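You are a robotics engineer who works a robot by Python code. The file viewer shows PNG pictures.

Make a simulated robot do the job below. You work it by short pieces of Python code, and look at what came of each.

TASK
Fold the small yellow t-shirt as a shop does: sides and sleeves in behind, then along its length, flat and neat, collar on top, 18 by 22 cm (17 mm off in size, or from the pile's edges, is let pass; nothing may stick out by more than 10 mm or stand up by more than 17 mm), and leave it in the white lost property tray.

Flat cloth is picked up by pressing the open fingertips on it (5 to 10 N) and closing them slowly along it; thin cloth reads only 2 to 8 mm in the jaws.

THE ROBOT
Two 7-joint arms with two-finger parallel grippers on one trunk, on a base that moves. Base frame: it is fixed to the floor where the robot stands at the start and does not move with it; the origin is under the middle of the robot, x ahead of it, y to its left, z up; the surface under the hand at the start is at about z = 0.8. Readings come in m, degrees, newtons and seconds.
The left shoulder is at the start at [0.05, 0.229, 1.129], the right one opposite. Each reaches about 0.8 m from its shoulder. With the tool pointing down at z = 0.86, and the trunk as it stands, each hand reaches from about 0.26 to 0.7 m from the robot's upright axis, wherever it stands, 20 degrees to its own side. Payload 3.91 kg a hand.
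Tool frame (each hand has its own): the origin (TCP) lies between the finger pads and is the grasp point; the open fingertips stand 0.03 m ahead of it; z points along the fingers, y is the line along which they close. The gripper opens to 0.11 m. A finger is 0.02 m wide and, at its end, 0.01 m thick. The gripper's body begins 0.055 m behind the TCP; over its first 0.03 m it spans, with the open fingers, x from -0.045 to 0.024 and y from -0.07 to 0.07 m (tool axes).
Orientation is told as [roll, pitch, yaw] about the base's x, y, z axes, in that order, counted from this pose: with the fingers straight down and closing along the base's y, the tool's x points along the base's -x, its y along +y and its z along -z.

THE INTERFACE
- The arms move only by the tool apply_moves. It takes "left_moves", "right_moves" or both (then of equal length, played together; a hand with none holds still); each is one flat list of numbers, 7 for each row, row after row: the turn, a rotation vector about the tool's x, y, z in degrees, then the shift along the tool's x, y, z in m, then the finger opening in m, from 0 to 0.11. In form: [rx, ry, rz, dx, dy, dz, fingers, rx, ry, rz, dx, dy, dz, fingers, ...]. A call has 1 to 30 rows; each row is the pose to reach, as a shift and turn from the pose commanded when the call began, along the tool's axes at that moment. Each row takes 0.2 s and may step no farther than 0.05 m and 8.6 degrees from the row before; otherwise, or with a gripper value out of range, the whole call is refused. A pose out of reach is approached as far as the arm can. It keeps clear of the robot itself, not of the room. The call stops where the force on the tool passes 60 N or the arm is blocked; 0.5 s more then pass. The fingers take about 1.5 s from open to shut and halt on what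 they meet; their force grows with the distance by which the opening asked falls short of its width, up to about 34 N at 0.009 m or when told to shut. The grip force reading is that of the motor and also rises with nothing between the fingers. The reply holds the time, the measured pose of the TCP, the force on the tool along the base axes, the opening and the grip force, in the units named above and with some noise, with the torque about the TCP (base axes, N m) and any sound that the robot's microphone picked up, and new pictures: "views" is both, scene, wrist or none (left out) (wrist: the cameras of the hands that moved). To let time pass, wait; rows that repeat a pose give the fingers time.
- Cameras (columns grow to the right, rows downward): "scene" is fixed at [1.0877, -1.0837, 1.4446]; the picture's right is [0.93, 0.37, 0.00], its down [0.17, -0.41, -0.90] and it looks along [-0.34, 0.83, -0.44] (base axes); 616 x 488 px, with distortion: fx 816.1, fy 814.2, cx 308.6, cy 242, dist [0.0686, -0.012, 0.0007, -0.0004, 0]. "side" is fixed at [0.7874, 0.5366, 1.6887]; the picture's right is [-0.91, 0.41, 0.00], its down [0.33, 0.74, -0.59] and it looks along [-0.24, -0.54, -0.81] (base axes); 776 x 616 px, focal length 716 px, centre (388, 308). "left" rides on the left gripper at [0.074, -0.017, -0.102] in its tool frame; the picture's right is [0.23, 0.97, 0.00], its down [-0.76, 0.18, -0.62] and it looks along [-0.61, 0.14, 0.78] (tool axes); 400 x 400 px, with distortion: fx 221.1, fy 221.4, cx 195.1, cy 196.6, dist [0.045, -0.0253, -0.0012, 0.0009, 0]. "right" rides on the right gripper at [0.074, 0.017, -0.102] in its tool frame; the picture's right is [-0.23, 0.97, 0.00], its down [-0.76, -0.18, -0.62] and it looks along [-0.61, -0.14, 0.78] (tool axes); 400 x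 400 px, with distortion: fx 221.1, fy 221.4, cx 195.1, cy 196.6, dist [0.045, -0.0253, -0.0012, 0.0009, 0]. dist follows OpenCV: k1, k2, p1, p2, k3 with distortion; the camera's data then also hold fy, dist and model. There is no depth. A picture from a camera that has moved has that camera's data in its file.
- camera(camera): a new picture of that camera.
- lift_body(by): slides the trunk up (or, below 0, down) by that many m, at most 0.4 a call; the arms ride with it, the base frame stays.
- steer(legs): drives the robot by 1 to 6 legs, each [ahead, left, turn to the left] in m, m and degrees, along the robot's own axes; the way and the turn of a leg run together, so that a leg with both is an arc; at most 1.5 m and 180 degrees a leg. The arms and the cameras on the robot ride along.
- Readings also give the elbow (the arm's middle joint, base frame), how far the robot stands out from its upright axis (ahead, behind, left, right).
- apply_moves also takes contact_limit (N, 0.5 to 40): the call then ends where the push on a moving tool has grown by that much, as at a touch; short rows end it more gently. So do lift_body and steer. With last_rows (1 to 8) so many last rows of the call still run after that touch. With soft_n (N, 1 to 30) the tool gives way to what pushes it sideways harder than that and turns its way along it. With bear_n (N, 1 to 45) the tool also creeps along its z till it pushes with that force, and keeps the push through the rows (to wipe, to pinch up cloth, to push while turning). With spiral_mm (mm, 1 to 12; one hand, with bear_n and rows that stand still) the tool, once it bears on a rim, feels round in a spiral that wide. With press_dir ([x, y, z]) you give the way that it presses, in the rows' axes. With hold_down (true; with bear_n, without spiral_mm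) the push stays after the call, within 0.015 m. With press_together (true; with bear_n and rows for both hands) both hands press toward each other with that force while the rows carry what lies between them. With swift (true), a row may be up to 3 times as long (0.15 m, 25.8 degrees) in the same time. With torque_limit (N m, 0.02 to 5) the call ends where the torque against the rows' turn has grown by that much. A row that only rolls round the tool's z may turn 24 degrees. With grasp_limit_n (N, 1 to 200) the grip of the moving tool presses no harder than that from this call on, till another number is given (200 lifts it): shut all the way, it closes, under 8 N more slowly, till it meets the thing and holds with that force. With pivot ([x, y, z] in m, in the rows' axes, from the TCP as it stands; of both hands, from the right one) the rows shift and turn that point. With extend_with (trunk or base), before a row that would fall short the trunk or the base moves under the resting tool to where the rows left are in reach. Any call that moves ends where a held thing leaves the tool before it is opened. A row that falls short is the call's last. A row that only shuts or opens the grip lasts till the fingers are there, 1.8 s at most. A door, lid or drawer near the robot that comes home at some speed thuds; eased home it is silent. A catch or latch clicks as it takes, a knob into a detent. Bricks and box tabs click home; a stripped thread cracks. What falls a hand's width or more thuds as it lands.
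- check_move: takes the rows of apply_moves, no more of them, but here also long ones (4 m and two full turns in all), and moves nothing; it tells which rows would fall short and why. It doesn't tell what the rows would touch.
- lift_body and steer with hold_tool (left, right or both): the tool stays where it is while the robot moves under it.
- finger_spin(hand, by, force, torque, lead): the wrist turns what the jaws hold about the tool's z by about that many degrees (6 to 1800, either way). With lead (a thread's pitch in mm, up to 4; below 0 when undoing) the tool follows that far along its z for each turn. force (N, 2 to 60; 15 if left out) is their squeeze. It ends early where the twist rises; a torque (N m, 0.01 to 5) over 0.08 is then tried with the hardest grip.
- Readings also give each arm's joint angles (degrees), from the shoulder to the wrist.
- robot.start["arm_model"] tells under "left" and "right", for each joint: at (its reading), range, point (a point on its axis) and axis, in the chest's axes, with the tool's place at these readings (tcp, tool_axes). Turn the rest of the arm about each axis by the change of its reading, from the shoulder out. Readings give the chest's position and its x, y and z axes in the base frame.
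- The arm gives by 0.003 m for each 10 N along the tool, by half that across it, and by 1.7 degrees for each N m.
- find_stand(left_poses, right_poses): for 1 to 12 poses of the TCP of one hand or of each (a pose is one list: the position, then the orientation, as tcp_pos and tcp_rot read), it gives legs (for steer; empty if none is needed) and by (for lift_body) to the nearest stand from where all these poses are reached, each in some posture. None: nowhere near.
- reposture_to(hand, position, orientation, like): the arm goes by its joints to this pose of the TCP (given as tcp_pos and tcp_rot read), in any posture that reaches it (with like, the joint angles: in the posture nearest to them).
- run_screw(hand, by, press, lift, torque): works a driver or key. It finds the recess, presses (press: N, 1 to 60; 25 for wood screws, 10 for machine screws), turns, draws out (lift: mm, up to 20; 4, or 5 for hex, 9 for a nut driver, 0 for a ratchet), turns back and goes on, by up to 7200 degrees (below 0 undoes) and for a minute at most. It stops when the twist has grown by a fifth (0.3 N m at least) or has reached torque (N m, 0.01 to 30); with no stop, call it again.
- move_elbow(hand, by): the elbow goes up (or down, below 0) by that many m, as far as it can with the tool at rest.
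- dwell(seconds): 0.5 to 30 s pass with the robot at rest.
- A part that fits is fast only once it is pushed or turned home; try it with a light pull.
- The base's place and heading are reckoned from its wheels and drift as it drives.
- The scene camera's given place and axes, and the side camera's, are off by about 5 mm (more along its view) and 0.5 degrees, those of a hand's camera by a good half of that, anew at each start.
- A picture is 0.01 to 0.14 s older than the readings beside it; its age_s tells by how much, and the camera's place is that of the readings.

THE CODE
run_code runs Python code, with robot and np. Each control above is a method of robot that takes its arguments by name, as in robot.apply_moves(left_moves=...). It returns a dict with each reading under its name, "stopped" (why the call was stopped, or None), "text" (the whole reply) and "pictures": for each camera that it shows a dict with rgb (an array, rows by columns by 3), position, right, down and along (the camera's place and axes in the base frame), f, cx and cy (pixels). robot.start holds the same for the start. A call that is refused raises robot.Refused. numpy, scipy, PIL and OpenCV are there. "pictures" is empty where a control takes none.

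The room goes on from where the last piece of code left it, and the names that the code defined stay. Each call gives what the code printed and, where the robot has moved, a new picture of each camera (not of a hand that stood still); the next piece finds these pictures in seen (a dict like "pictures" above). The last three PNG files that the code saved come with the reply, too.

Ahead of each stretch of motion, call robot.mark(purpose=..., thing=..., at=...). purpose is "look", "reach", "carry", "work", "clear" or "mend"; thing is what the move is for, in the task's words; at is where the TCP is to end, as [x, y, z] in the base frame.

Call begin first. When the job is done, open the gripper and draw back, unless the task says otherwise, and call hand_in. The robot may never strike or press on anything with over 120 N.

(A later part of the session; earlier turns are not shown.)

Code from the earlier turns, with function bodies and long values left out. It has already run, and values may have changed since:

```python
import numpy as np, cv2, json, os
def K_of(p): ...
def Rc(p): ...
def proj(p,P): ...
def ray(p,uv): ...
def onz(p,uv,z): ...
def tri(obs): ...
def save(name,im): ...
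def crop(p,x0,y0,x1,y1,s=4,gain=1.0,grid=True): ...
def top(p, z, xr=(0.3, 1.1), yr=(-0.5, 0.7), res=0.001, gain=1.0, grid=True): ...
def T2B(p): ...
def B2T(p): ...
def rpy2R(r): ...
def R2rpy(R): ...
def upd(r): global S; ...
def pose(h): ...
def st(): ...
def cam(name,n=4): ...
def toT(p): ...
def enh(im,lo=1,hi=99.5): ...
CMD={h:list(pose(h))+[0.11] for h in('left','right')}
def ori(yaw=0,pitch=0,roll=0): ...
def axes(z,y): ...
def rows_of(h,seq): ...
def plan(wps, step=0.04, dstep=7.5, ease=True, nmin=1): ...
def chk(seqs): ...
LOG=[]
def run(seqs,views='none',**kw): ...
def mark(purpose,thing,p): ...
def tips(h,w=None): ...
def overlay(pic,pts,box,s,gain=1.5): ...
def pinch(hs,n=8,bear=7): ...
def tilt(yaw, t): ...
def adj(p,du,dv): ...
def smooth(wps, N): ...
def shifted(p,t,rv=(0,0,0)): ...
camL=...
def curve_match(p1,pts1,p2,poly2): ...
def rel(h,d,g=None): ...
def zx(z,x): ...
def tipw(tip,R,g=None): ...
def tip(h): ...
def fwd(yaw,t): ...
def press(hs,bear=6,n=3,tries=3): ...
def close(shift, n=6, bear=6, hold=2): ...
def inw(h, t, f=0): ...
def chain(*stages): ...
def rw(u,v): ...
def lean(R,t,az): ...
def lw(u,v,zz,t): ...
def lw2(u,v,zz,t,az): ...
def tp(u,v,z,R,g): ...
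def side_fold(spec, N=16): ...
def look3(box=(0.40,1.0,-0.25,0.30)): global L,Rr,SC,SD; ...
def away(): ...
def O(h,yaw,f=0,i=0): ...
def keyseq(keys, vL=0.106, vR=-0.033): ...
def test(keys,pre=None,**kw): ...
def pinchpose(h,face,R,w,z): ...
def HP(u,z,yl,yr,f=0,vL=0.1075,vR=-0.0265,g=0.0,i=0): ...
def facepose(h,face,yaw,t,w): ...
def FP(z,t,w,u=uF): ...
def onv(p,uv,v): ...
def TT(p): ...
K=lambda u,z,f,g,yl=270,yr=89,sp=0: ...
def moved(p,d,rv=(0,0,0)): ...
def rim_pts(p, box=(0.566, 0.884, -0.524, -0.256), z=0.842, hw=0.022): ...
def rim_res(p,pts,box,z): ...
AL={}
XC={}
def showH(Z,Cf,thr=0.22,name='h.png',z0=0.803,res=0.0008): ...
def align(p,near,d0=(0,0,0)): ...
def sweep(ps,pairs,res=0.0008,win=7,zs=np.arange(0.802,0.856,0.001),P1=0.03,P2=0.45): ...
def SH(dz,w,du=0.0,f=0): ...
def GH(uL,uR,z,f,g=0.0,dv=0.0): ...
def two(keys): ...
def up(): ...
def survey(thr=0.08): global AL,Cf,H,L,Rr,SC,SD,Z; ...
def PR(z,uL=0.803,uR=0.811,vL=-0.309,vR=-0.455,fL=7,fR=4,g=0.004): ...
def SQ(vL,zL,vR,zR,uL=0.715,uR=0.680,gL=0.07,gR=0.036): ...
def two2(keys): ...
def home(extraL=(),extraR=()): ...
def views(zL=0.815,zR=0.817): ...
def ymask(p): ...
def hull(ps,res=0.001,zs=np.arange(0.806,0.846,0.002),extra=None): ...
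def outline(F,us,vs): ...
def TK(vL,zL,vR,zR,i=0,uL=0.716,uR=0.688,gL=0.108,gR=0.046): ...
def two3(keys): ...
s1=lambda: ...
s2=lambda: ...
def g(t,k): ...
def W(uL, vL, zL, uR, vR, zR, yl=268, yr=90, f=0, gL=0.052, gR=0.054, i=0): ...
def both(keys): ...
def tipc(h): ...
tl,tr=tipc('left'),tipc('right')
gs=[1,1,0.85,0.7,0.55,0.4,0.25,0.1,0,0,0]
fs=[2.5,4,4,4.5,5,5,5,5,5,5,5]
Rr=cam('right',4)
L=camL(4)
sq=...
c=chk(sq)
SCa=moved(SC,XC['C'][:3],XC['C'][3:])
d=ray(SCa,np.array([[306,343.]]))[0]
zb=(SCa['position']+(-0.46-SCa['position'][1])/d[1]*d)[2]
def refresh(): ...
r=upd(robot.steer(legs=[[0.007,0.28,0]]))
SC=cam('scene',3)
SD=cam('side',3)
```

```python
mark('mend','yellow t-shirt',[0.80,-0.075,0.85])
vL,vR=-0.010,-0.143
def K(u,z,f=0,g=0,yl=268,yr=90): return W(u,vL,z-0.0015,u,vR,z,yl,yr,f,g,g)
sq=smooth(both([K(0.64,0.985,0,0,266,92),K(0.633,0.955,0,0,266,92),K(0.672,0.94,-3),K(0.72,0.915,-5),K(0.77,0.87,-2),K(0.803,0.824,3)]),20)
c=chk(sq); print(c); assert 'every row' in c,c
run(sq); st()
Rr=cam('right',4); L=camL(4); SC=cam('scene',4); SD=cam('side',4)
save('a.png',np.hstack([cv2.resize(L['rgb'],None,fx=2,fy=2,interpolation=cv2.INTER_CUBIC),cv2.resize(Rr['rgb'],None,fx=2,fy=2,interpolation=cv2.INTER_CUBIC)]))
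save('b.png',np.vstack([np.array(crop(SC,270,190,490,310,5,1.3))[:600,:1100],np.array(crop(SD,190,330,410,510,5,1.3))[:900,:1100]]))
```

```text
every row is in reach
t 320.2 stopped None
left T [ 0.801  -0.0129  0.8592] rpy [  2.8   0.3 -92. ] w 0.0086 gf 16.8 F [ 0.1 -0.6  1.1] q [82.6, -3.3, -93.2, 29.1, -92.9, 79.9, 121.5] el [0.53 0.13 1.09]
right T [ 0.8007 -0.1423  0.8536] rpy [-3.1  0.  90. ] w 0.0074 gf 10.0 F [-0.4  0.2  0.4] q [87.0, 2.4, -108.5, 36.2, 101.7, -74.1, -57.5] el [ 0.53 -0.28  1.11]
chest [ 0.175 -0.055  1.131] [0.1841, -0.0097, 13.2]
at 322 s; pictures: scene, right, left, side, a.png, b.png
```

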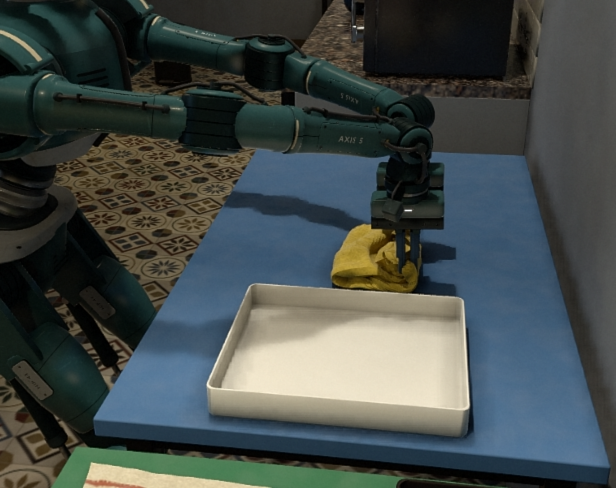

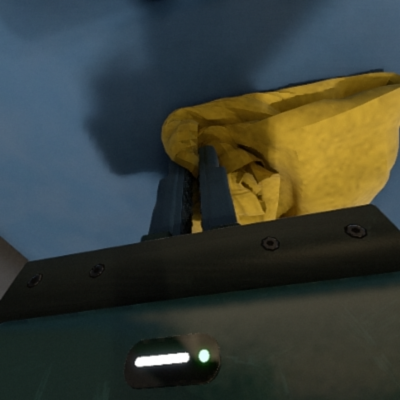

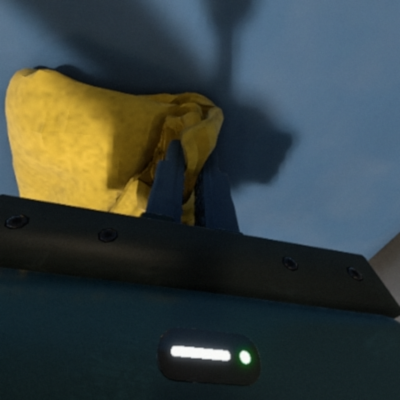

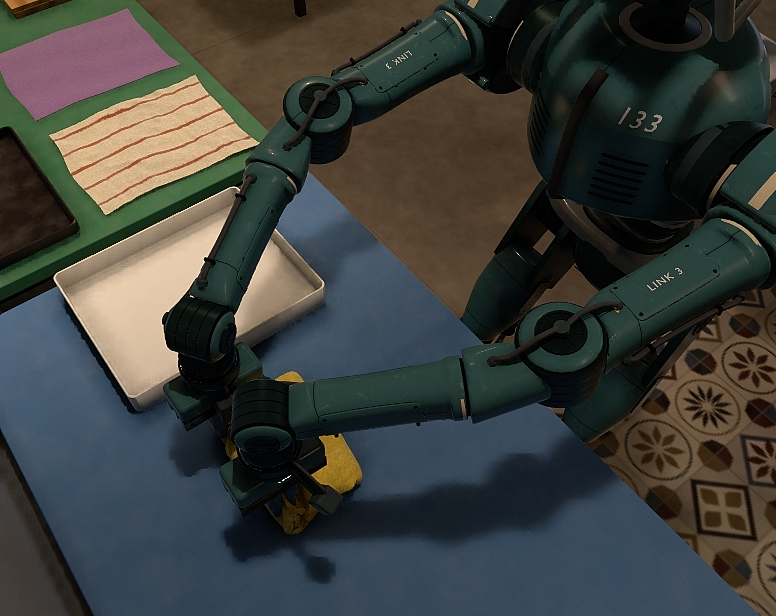

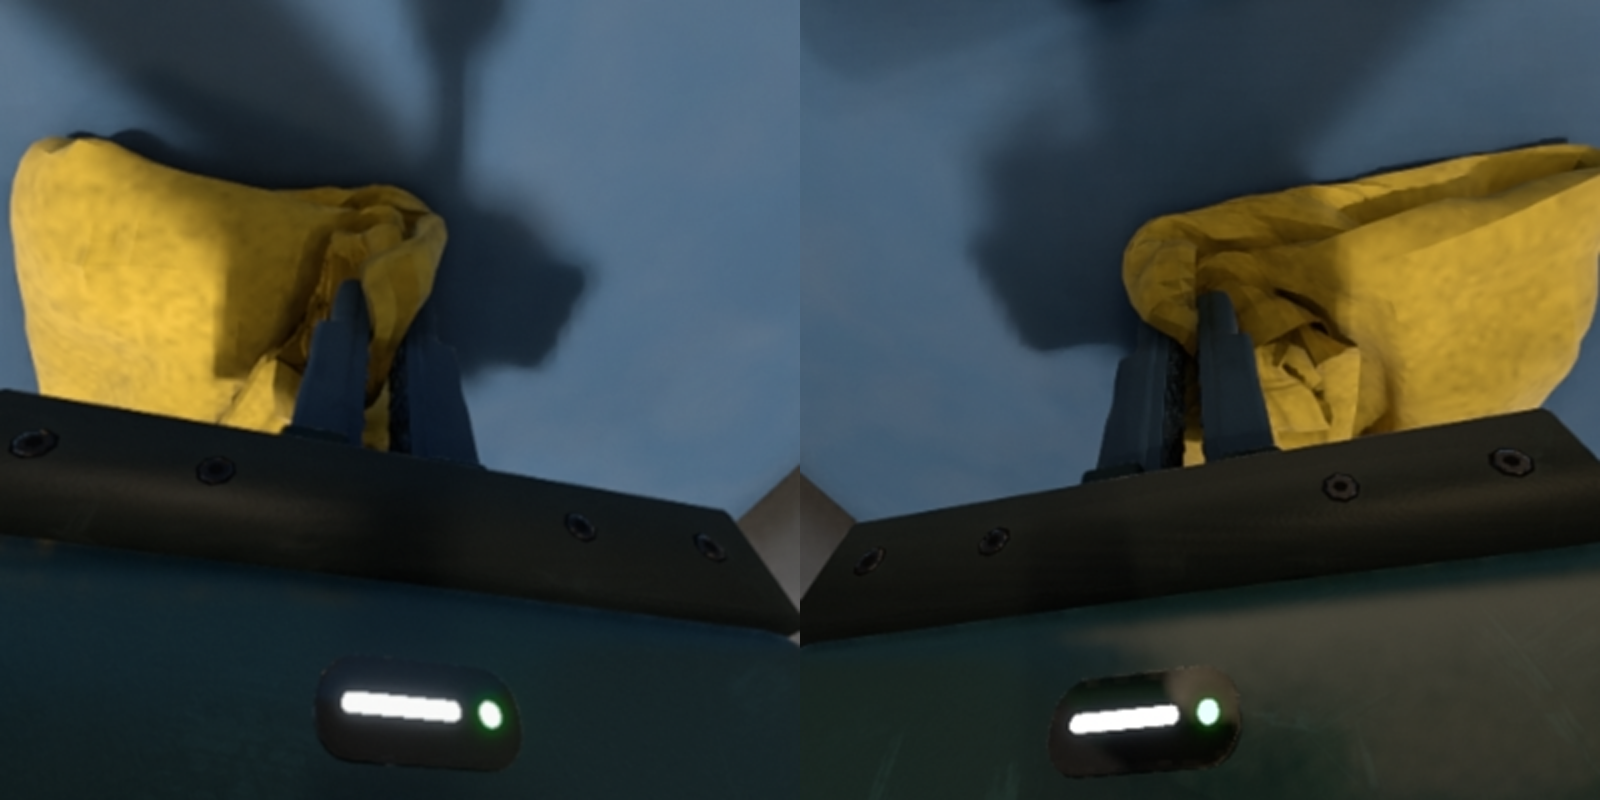

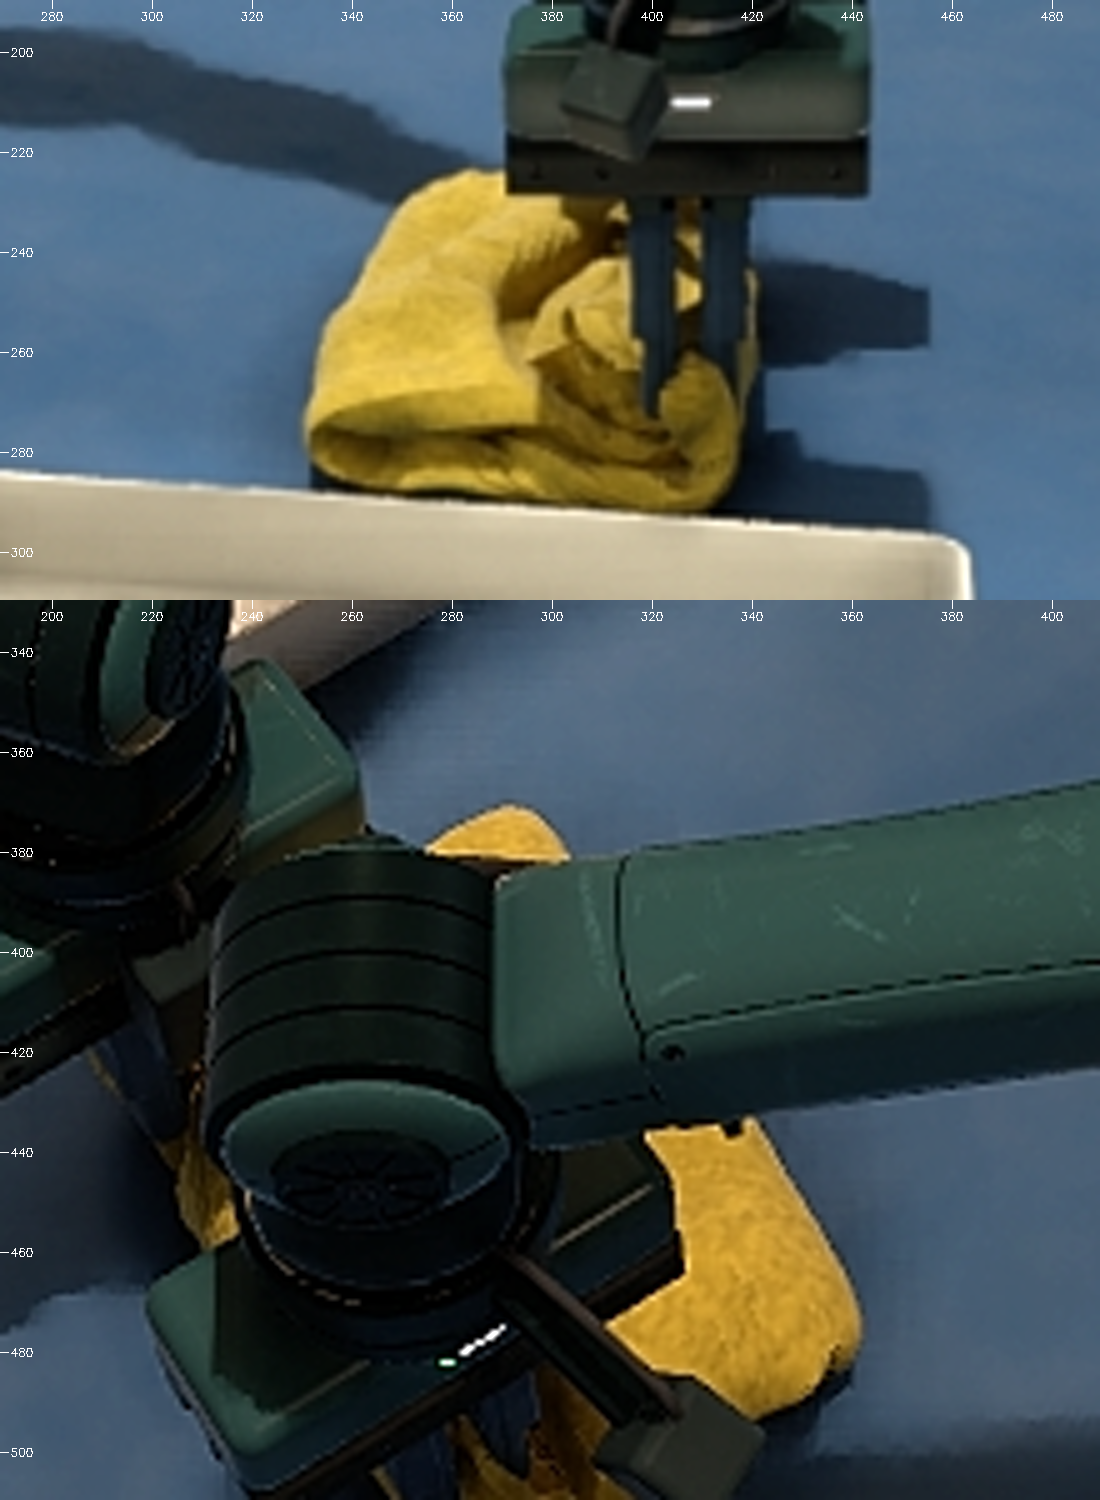

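```python
mark('mend','yellow t-shirt',[0.80,-0.075,0.92])
sq=smooth(both([K(0.808,0.826,5,0.022),K(0.822,0.832,10,0.036),K(0.826,0.86,11,0.04),K(0.815,0.895,9,0.04)]),11)
c=chk(sq); print(c); assert 'every row' in c,c
run(sq); st()
def look(box=(270,190,490,310),sbox=(190,330,410,560),n=4):
    global Rr,L,SC,SD
    Rr=cam('right',n); L=camL(n); SC=cam('scene',n); SD=cam('side',n)
    save('a.png',np.hstack([cv2.resize(np.clip(L['rgb']*1.15,0,255).astype(np.uint8),None,fx=2,fy=2,interpolation=cv2.INTER_CUBIC),cv2.resize(np.clip(Rr['rgb']*1.3,0,255).astype(np.uint8),None,fx=2,fy=2,interpolation=cv2.INTER_CUBIC)]))
    a=crop(SC,*box,1100/(box[2]-box[0]),1.3); b=crop(SD,*sbox,1100/(sbox[2]-sbox[0]),1.3); w=min(a.shape[1],b.shape[1])
    save('b.png',np.vstack([a[:,:w],b[:,:w]]))
look()
```

```text
every row is in reach
t 324.4 stopped None
left T [ 0.8102 -0.0129  0.9294] rpy [  9.3   0.2 -92. ] w 0.0402 gf 0.1 F [ 0.3 -0.4  0.2] q [89.6, 2.8, -92.7, 42.4, -94.2, 80.7, 128.8] el [0.54 0.17 1.13]
right T [ 0.81   -0.1426  0.9251] rpy [-9.2  0.  90. ] w 0.0402 gf 0.0 F [-0.3  0.3 -0.2] q [95.7, 7.0, -109.0, 47.0, 101.0, -73.5, -51.7] el [ 0.53 -0.31  1.16]
chest [ 0.175 -0.055  1.13 ] [0.1841, -0.0097, 13.2]
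at 324 s; pictures: scene, right, left, side, a.png, b.png
```

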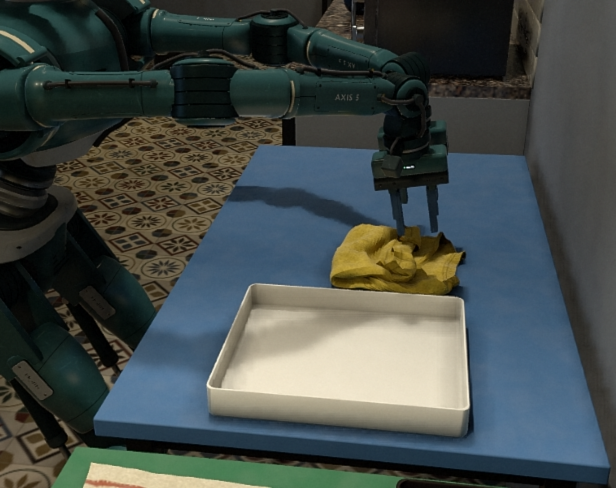

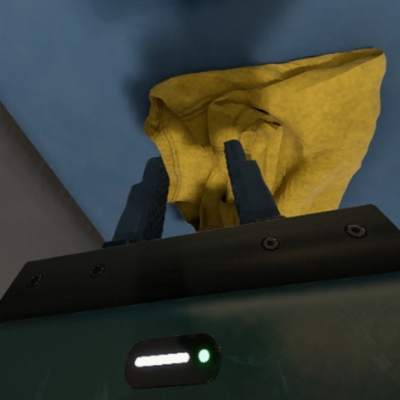

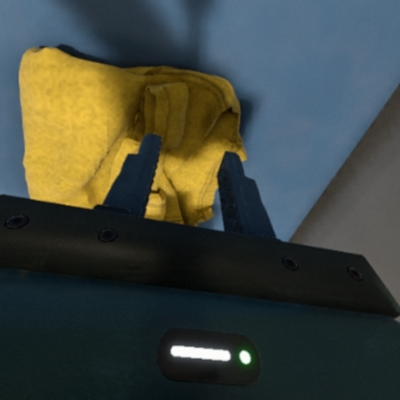

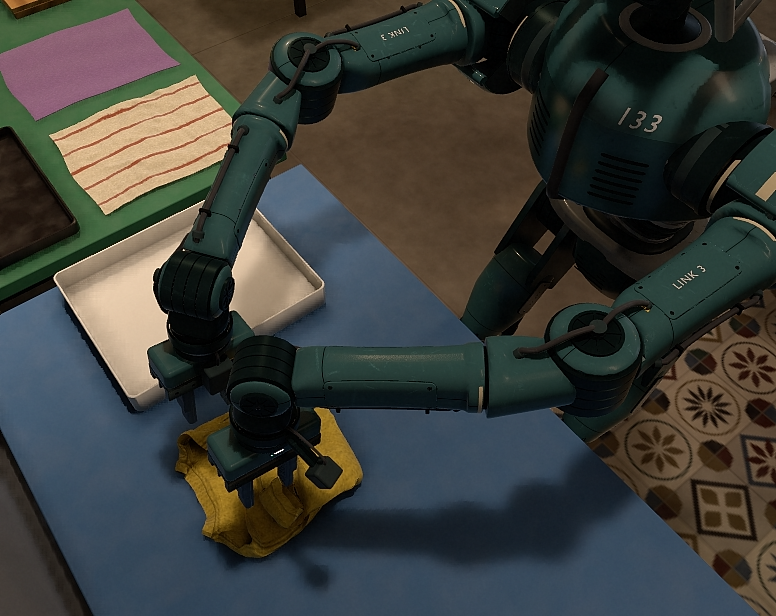

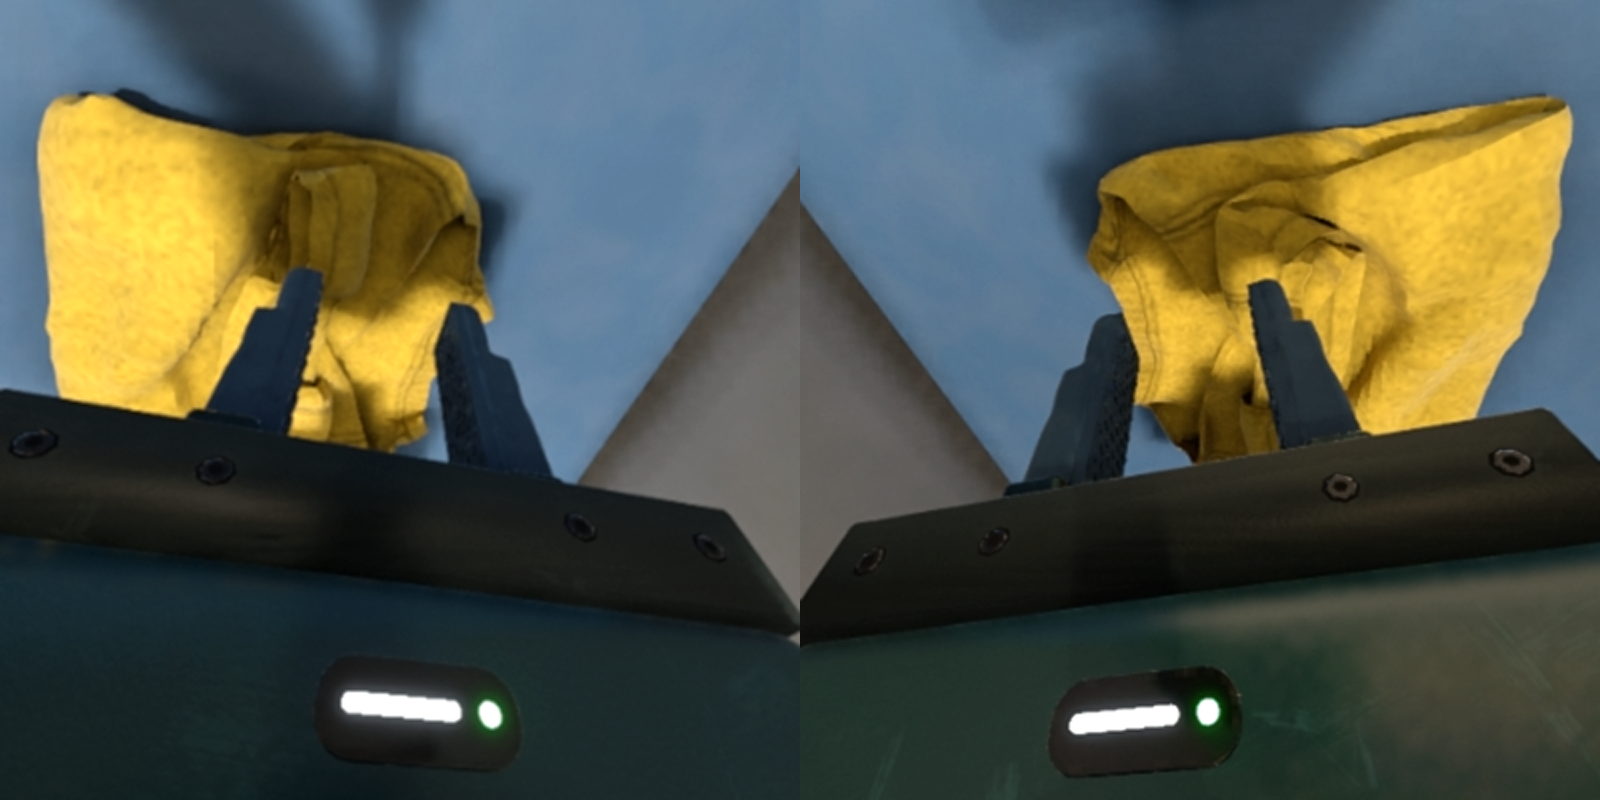

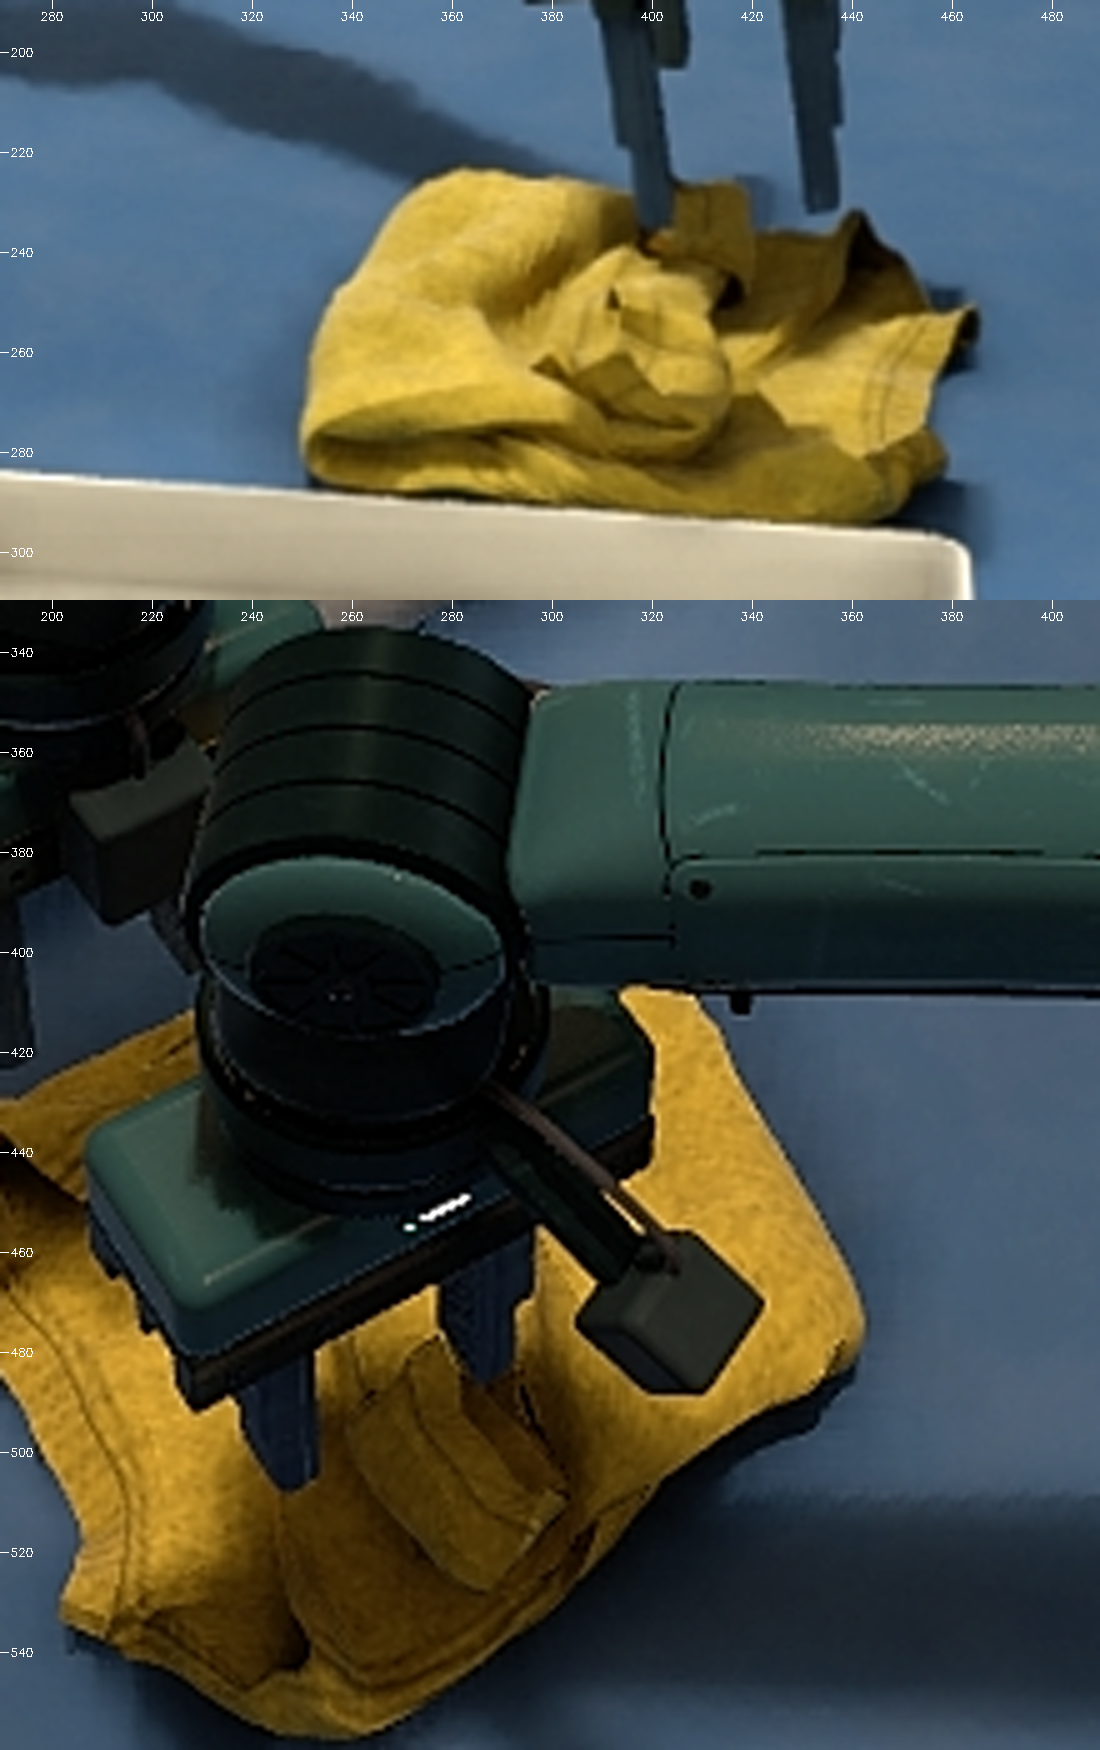

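```python
def cams4(n=8):
    global L,Rr,SC,SD,AL
    Rr=cam('right',n); L=camL(n); SC=cam('scene',n); SD=cam('side',n)
    AL={'C':moved(SC,XC['C'][:3],XC['C'][3:]),'D':moved(SD,XC['D'][:3],XC['D'][3:]),'R':Rr,'L':moved(L,np.array([0.001,0.0026,-0.0074]))}
def sweep2(ps,pairs,ur,vr,res=0.0008,win=6,zs=np.arange(0.799,0.865,0.001),P1=0.03,P2=0.4):
    sc=[]
    for z in zs:
        T={}
        for k,p in ps.items():
            im=top(p,z,ur,vr,res,1.0,False).astype(np.float32)
            ok=((im[...,0]-im[...,2])/(im[...,0]+8)>0.42).astype(np.float32)
            g=np.log(im[...,0]+im[...,1]+20); hp=cv2.GaussianBlur(g,(0,0),1.3)-cv2.GaussianBlur(g,(0,0),4.0)
            ok=cv2.erode(ok,np.ones((5,5))); T[k]=(np.tanh(hp/0.02)*ok,ok)
        num=0;den=0
        for a,b in pairs:
            A,oa=T[a];B,ob=T[b]; m=oa*ob; G=lambda x:cv2.GaussianBlur(x,(0,0),win)
            n=G(A*B)/np.sqrt(G(A*A*m)*G(B*B*m)+1e-6); w=G(m); num=num+n*w; den=den+w
        sc.append(num/(den+0.5))
    sc=np.array(sc)[:,::3,::3]; C=-sc.transpose(1,2,0); A=np.zeros_like(C); nz=len(zs)
    Pm=np.minimum(P1*np.abs(np.arange(nz)[:,None]-np.arange(nz)[None]),P2)
    for ax in (0,1):
        for fl in (1,-1):
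            Cc=np.swapaxes(C,0,ax)[::fl]; Lr=Cc.copy()
            for i in range(1,len(Cc)):
                pr=Lr[i-1]-Lr[i-1].min(1,keepdims=True); Lr[i]=Cc[i]+(pr[:,:,None]+Pm[None]).min(1)
            A+=np.swapaxes(Lr[::fl],0,ax)
    idx=A.argmin(2); I,J=np.indices(idx.shape); cf=sc[idx,I,J]
    up=lambda x:np.kron(x,np.ones((3,3)))
    return up(zs[idx]),up(cf)
def showH2(Z,Cf,ur,vr,thr=0.1,name='h.png',z0=0.800,res=0.0008,s=3,step=18):
    H=(Z-z0)*1000; im=cv2.applyColorMap(np.clip(H/55*255,0,255).astype(np.uint8),cv2.COLORMAP_TURBO)[...,::-1].copy(); im[Cf<thr]=40
    im=cv2.resize(im,None,fx=s,fy=s,interpolation=cv2.INTER_NEAREST)
    for i in range(12,H.shape[0],step):
        for j in range(12,H.shape[1],step):
            if Cf[i,j]>=thr: cv2.putText(im,'%d'%round(H[i,j]),(s*j-10,s*i+5),0,0.5,(0,0,0),2)
    for u in np.arange(np.ceil(ur[0]/.02)*.02,ur[1],0.02): cv2.putText(im,'%.2f'%u,(0,int(s*(ur[1]-u)/res)+4),0,0.45,(255,255,255),1)
    for v in np.arange(np.ceil(vr[0]/.04)*.04,vr[1],0.04): cv2.putText(im,'%.2f'%v,(int(s*(vr[1]-v)/res)-20,12),0,0.45,(255,255,255),1)
    save(name,im); return H
PAIRS=[('L','D'),('R','C'),('L','R'),('R','D'),('C','D'),('L','C')]
cams4()
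ur,vr=(0.65,0.92),(-0.2,0.05)
Z,Cf=sweep2(AL,PAIRS,ur,vr); H=showH2(Z,Cf,ur,vr)
save('a.png',np.hstack([crop(L,100,50,260,230,5,1.3),crop(Rr,130,60,310,240,5,1.7)]))
save('b.png',np.hstack([top(AL[k],0.828,ur,vr,0.0004,g)[:670,:620] for k,g in (('L',1.3),('R',1.7))]))
```

```text
at 324 s; pictures: h.png, a.png, b.png
```

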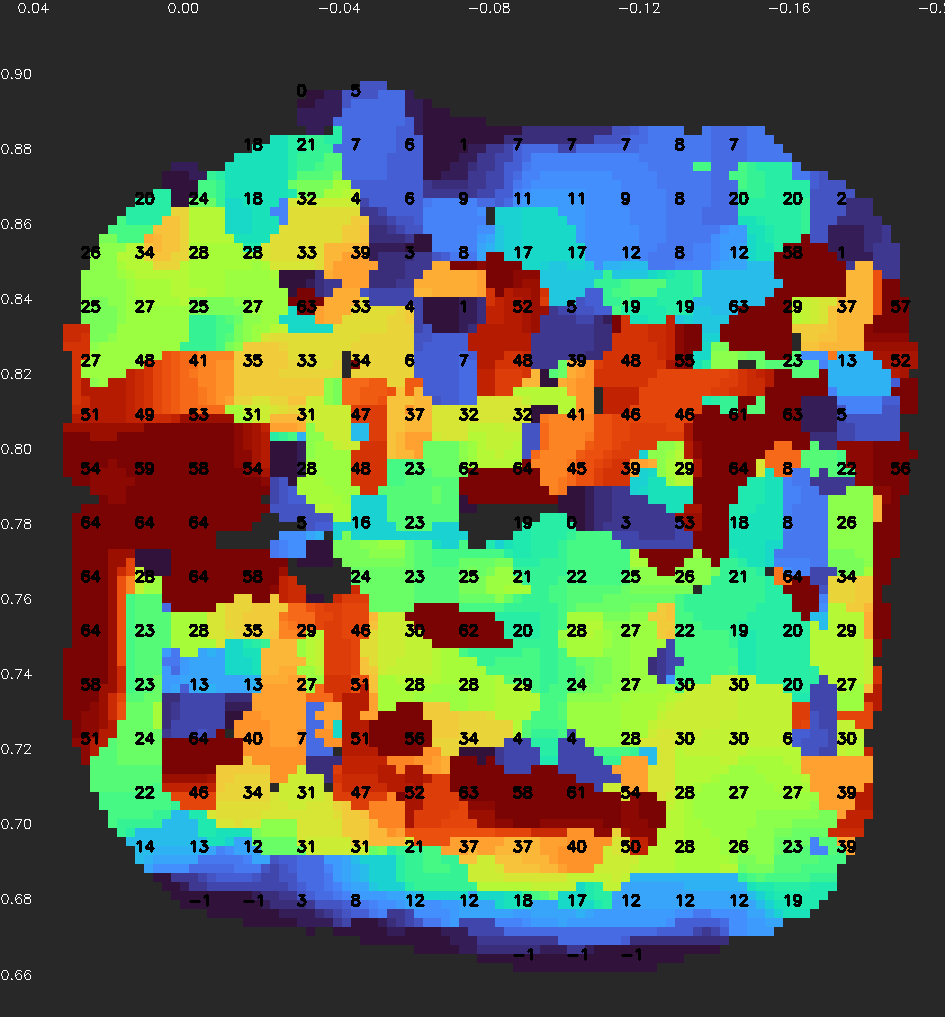

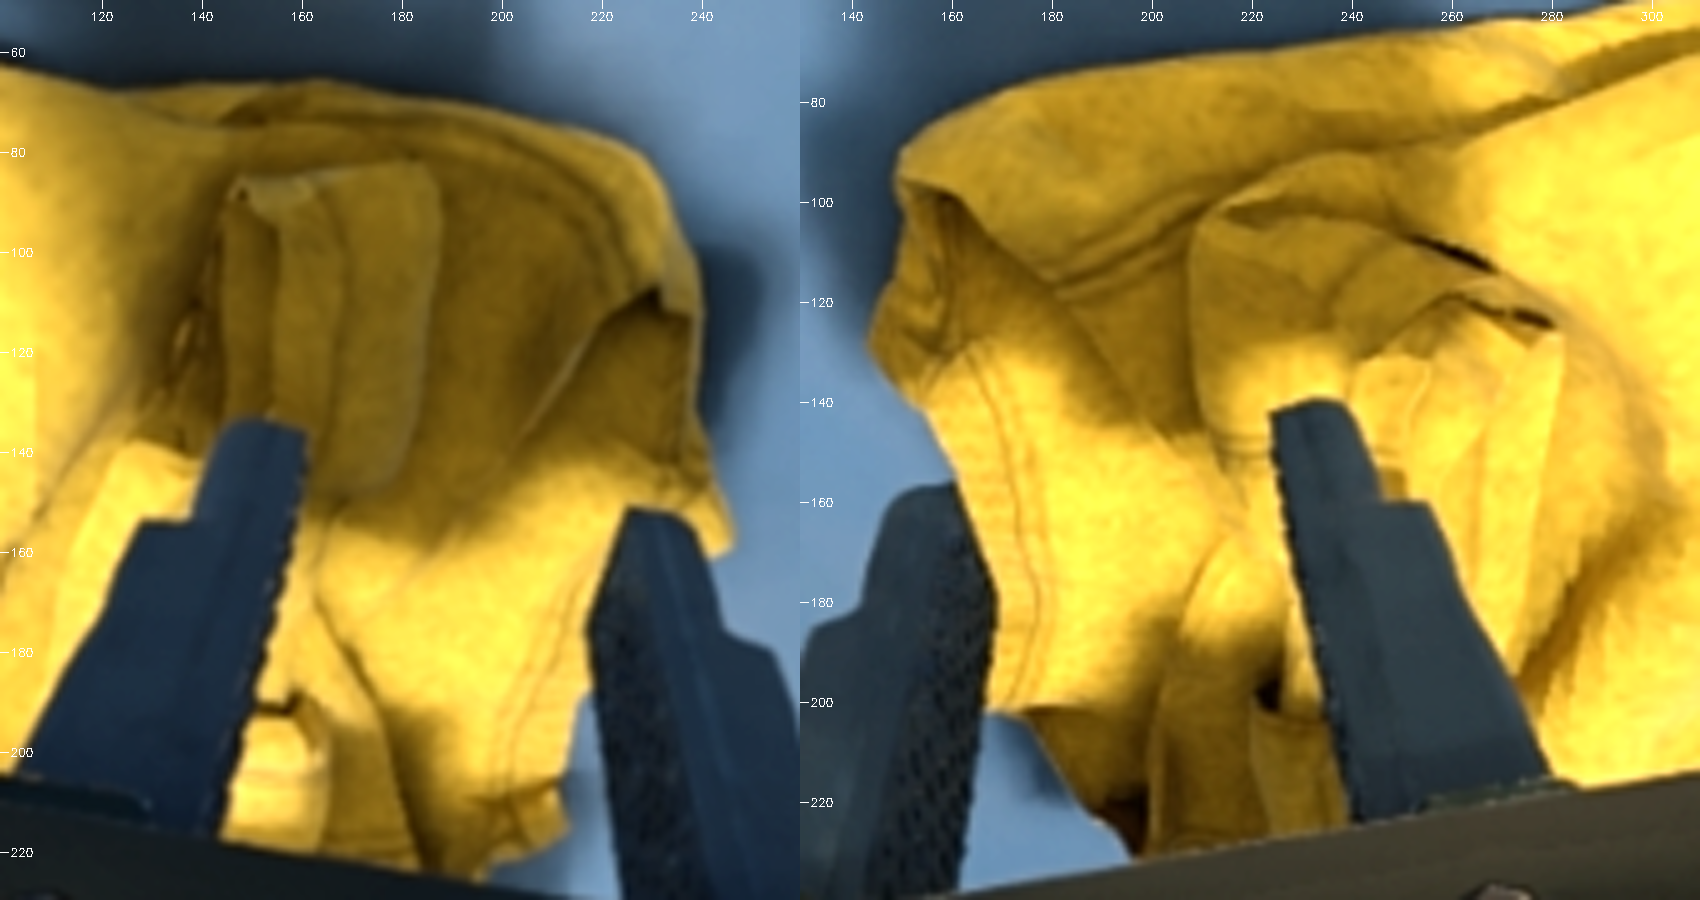

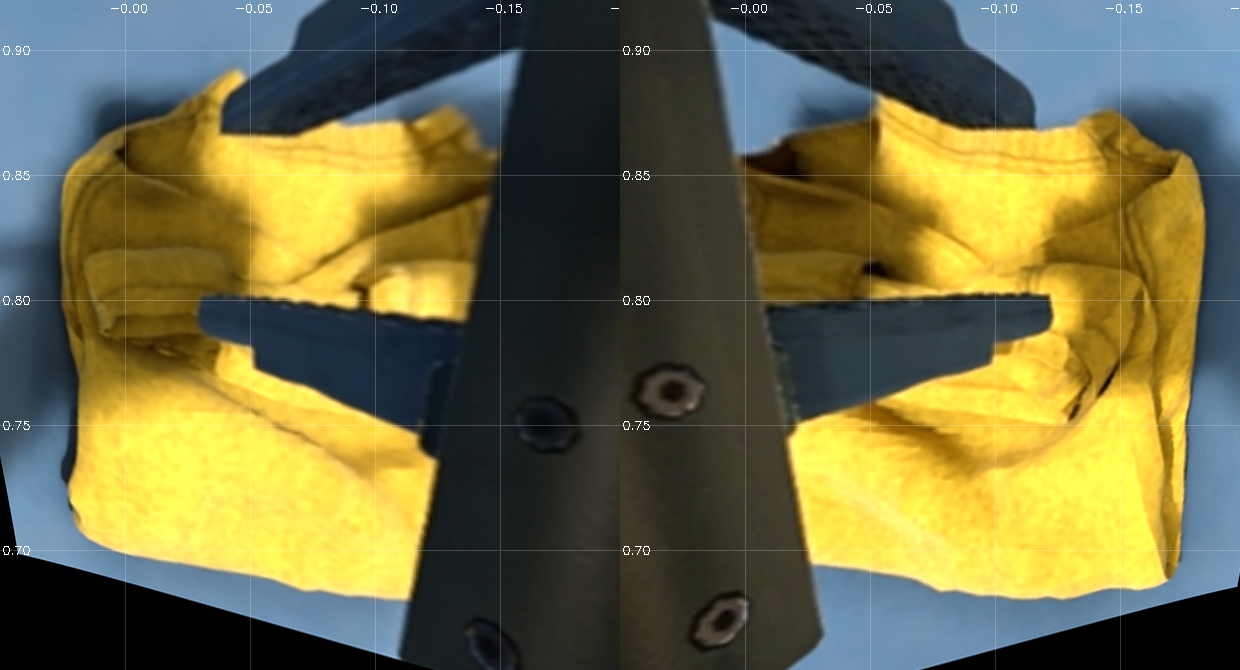

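```python
def T3(*o):
    X,r=tri([(AL[k],np.array([uv],float)) for k,uv in o]); print(X.round(4),[x.tolist() for x in r]); return X
print('left hem corner'); T3(('L',(146,86)),('D',(302,510)))
print('left bend outer'); T3(('L',(184,83)),('D',(286,527)))
print('left bend inner'); T3(('L',(176,147)),('D',(259,495)))
print('left neck pt'); T3(('L',(246,159)),('D',(203,531)),('C',(463,252)))
print('right hem corner'); T3(('R',(260,119)),('C',(395,260)))
print('right hem corner2'); T3(('R',(281,125)),('C',(377,262)))
print('right bend outer'); T3(('R',(210,101)),('C',(413,275)))
print('right fold corner'); T3(('R',(384,50)),('C',(331,277)))
save('a.png',np.hstack([crop(SC,365,215,440,295,10,1.4),crop(SD,240,465,320,545,10,1.8)]))
```

```text
left hem corner
[0.786  0.0152 0.8521] [[[0.1, 0.2]], [[0.1, 0.1]]]
left bend outer
[0.8121 0.0204 0.8497] [[[0.3, 0.8]], [[0.4, 0.3]]]
left bend inner
[ 0.8159 -0.0392  0.8321] [[[-0.6, 1.5]], [[0.3, 1.3]]]
left neck pt
[ 0.8945 -0.0505  0.816 ] [[[-3.7, -0.9]], [[-1.5, 0.6]], [[1.2, -1.0]]]
right hem corner
[ 0.7744 -0.1417  0.8378] [[[-7.2, 1.1]], [[-3.5, -0.4]]]
right hem corner2
[ 0.7508 -0.1279  0.8246] [[[0.3, -0.0]], [[0.2, 0.0]]]
right bend outer
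[ 0.8097 -0.1579  0.8208] [[[-0.6, 0.2]], [[-0.4, 0.0]]]
right fold corner
[ 0.6797 -0.1664  0.8117] [[[1.3, 0.0]], [[0.4, 0.2]]]
at 324 s; pictures: a.png
```

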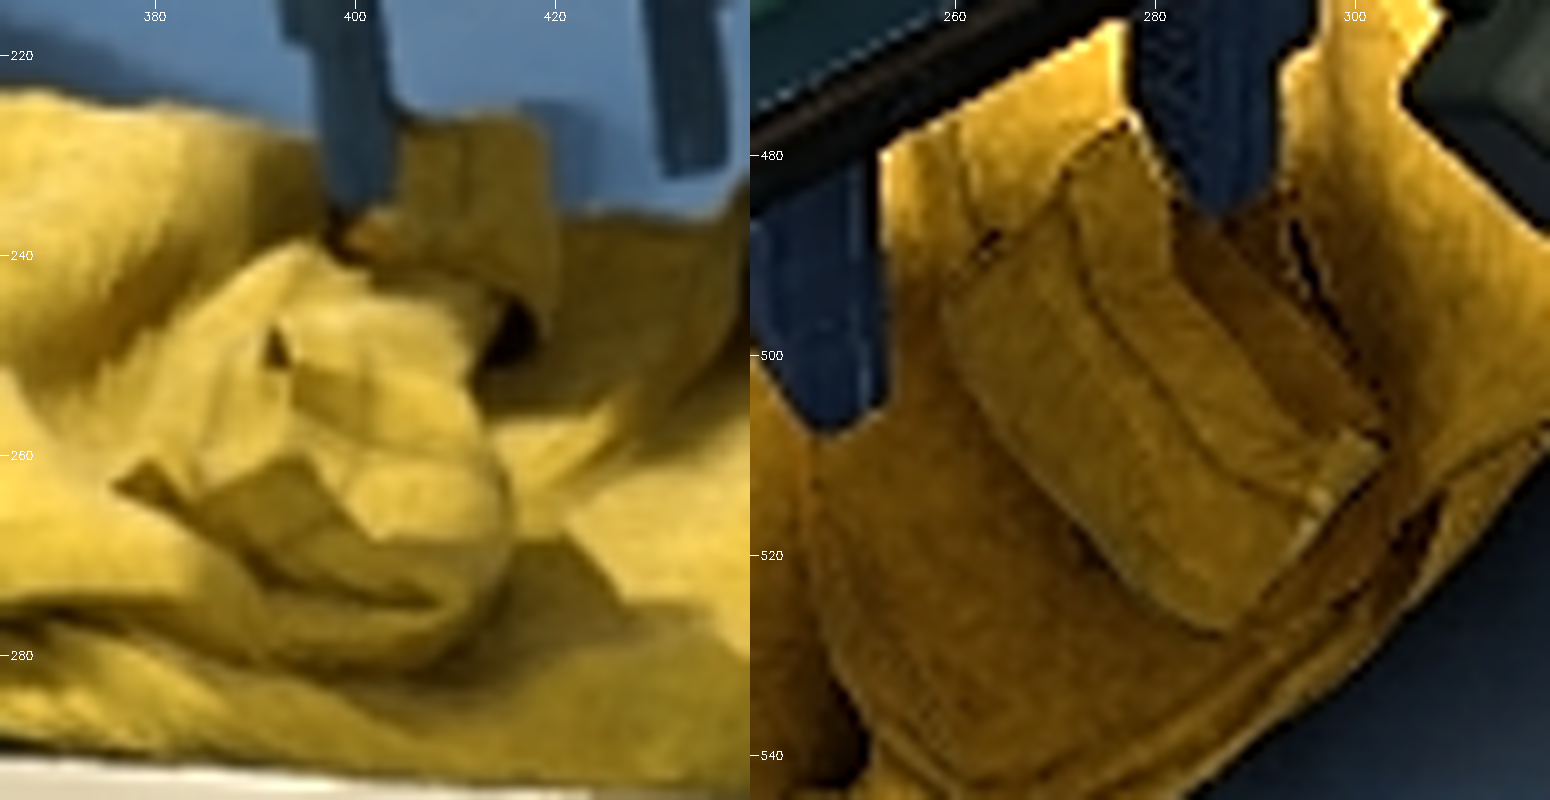

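```python
mark('mend','yellow t-shirt hem',[0.80,-0.07,0.855])
k1=W(0.806,-0.008,0.862,0.809,-0.135,0.858,268,90,8,0.046,0.038)
k2=W(0.804,-0.008,0.833,0.808,-0.135,0.820,268,90,8,0.046,0.038)
sq=smooth(both([k1,k2]),8)
c=chk(sq); print(c); assert 'every row' in c,c
run(sq); st(); look((330,190,480,310),(200,420,380,560))
```

```text
every row is in reach
t 326.4 stopped None
left T [ 0.7997 -0.0109  0.8699] rpy [  8.1   0.  -91.9] w 0.0456 gf 0.1 F [ 0.1 -0.6  0.3] q [84.0, 3.7, -94.5, 44.0, -95.9, 76.1, 130.2] el [0.54 0.17 1.1 ]
right T [ 0.8035 -0.1341  0.85  ] rpy [-8.1  0.2 90.2] w 0.0371 gf 0.0 F [-1.   0.2  0.7] q [88.1, 4.1, -111.2, 43.1, 99.3, -67.8, -51.7] el [ 0.53 -0.29  1.11]
chest [ 0.175 -0.055  1.132] [0.1841, -0.0097, 13.2]
at 327 s; pictures: scene, right, left, side, a.png, b.png
```

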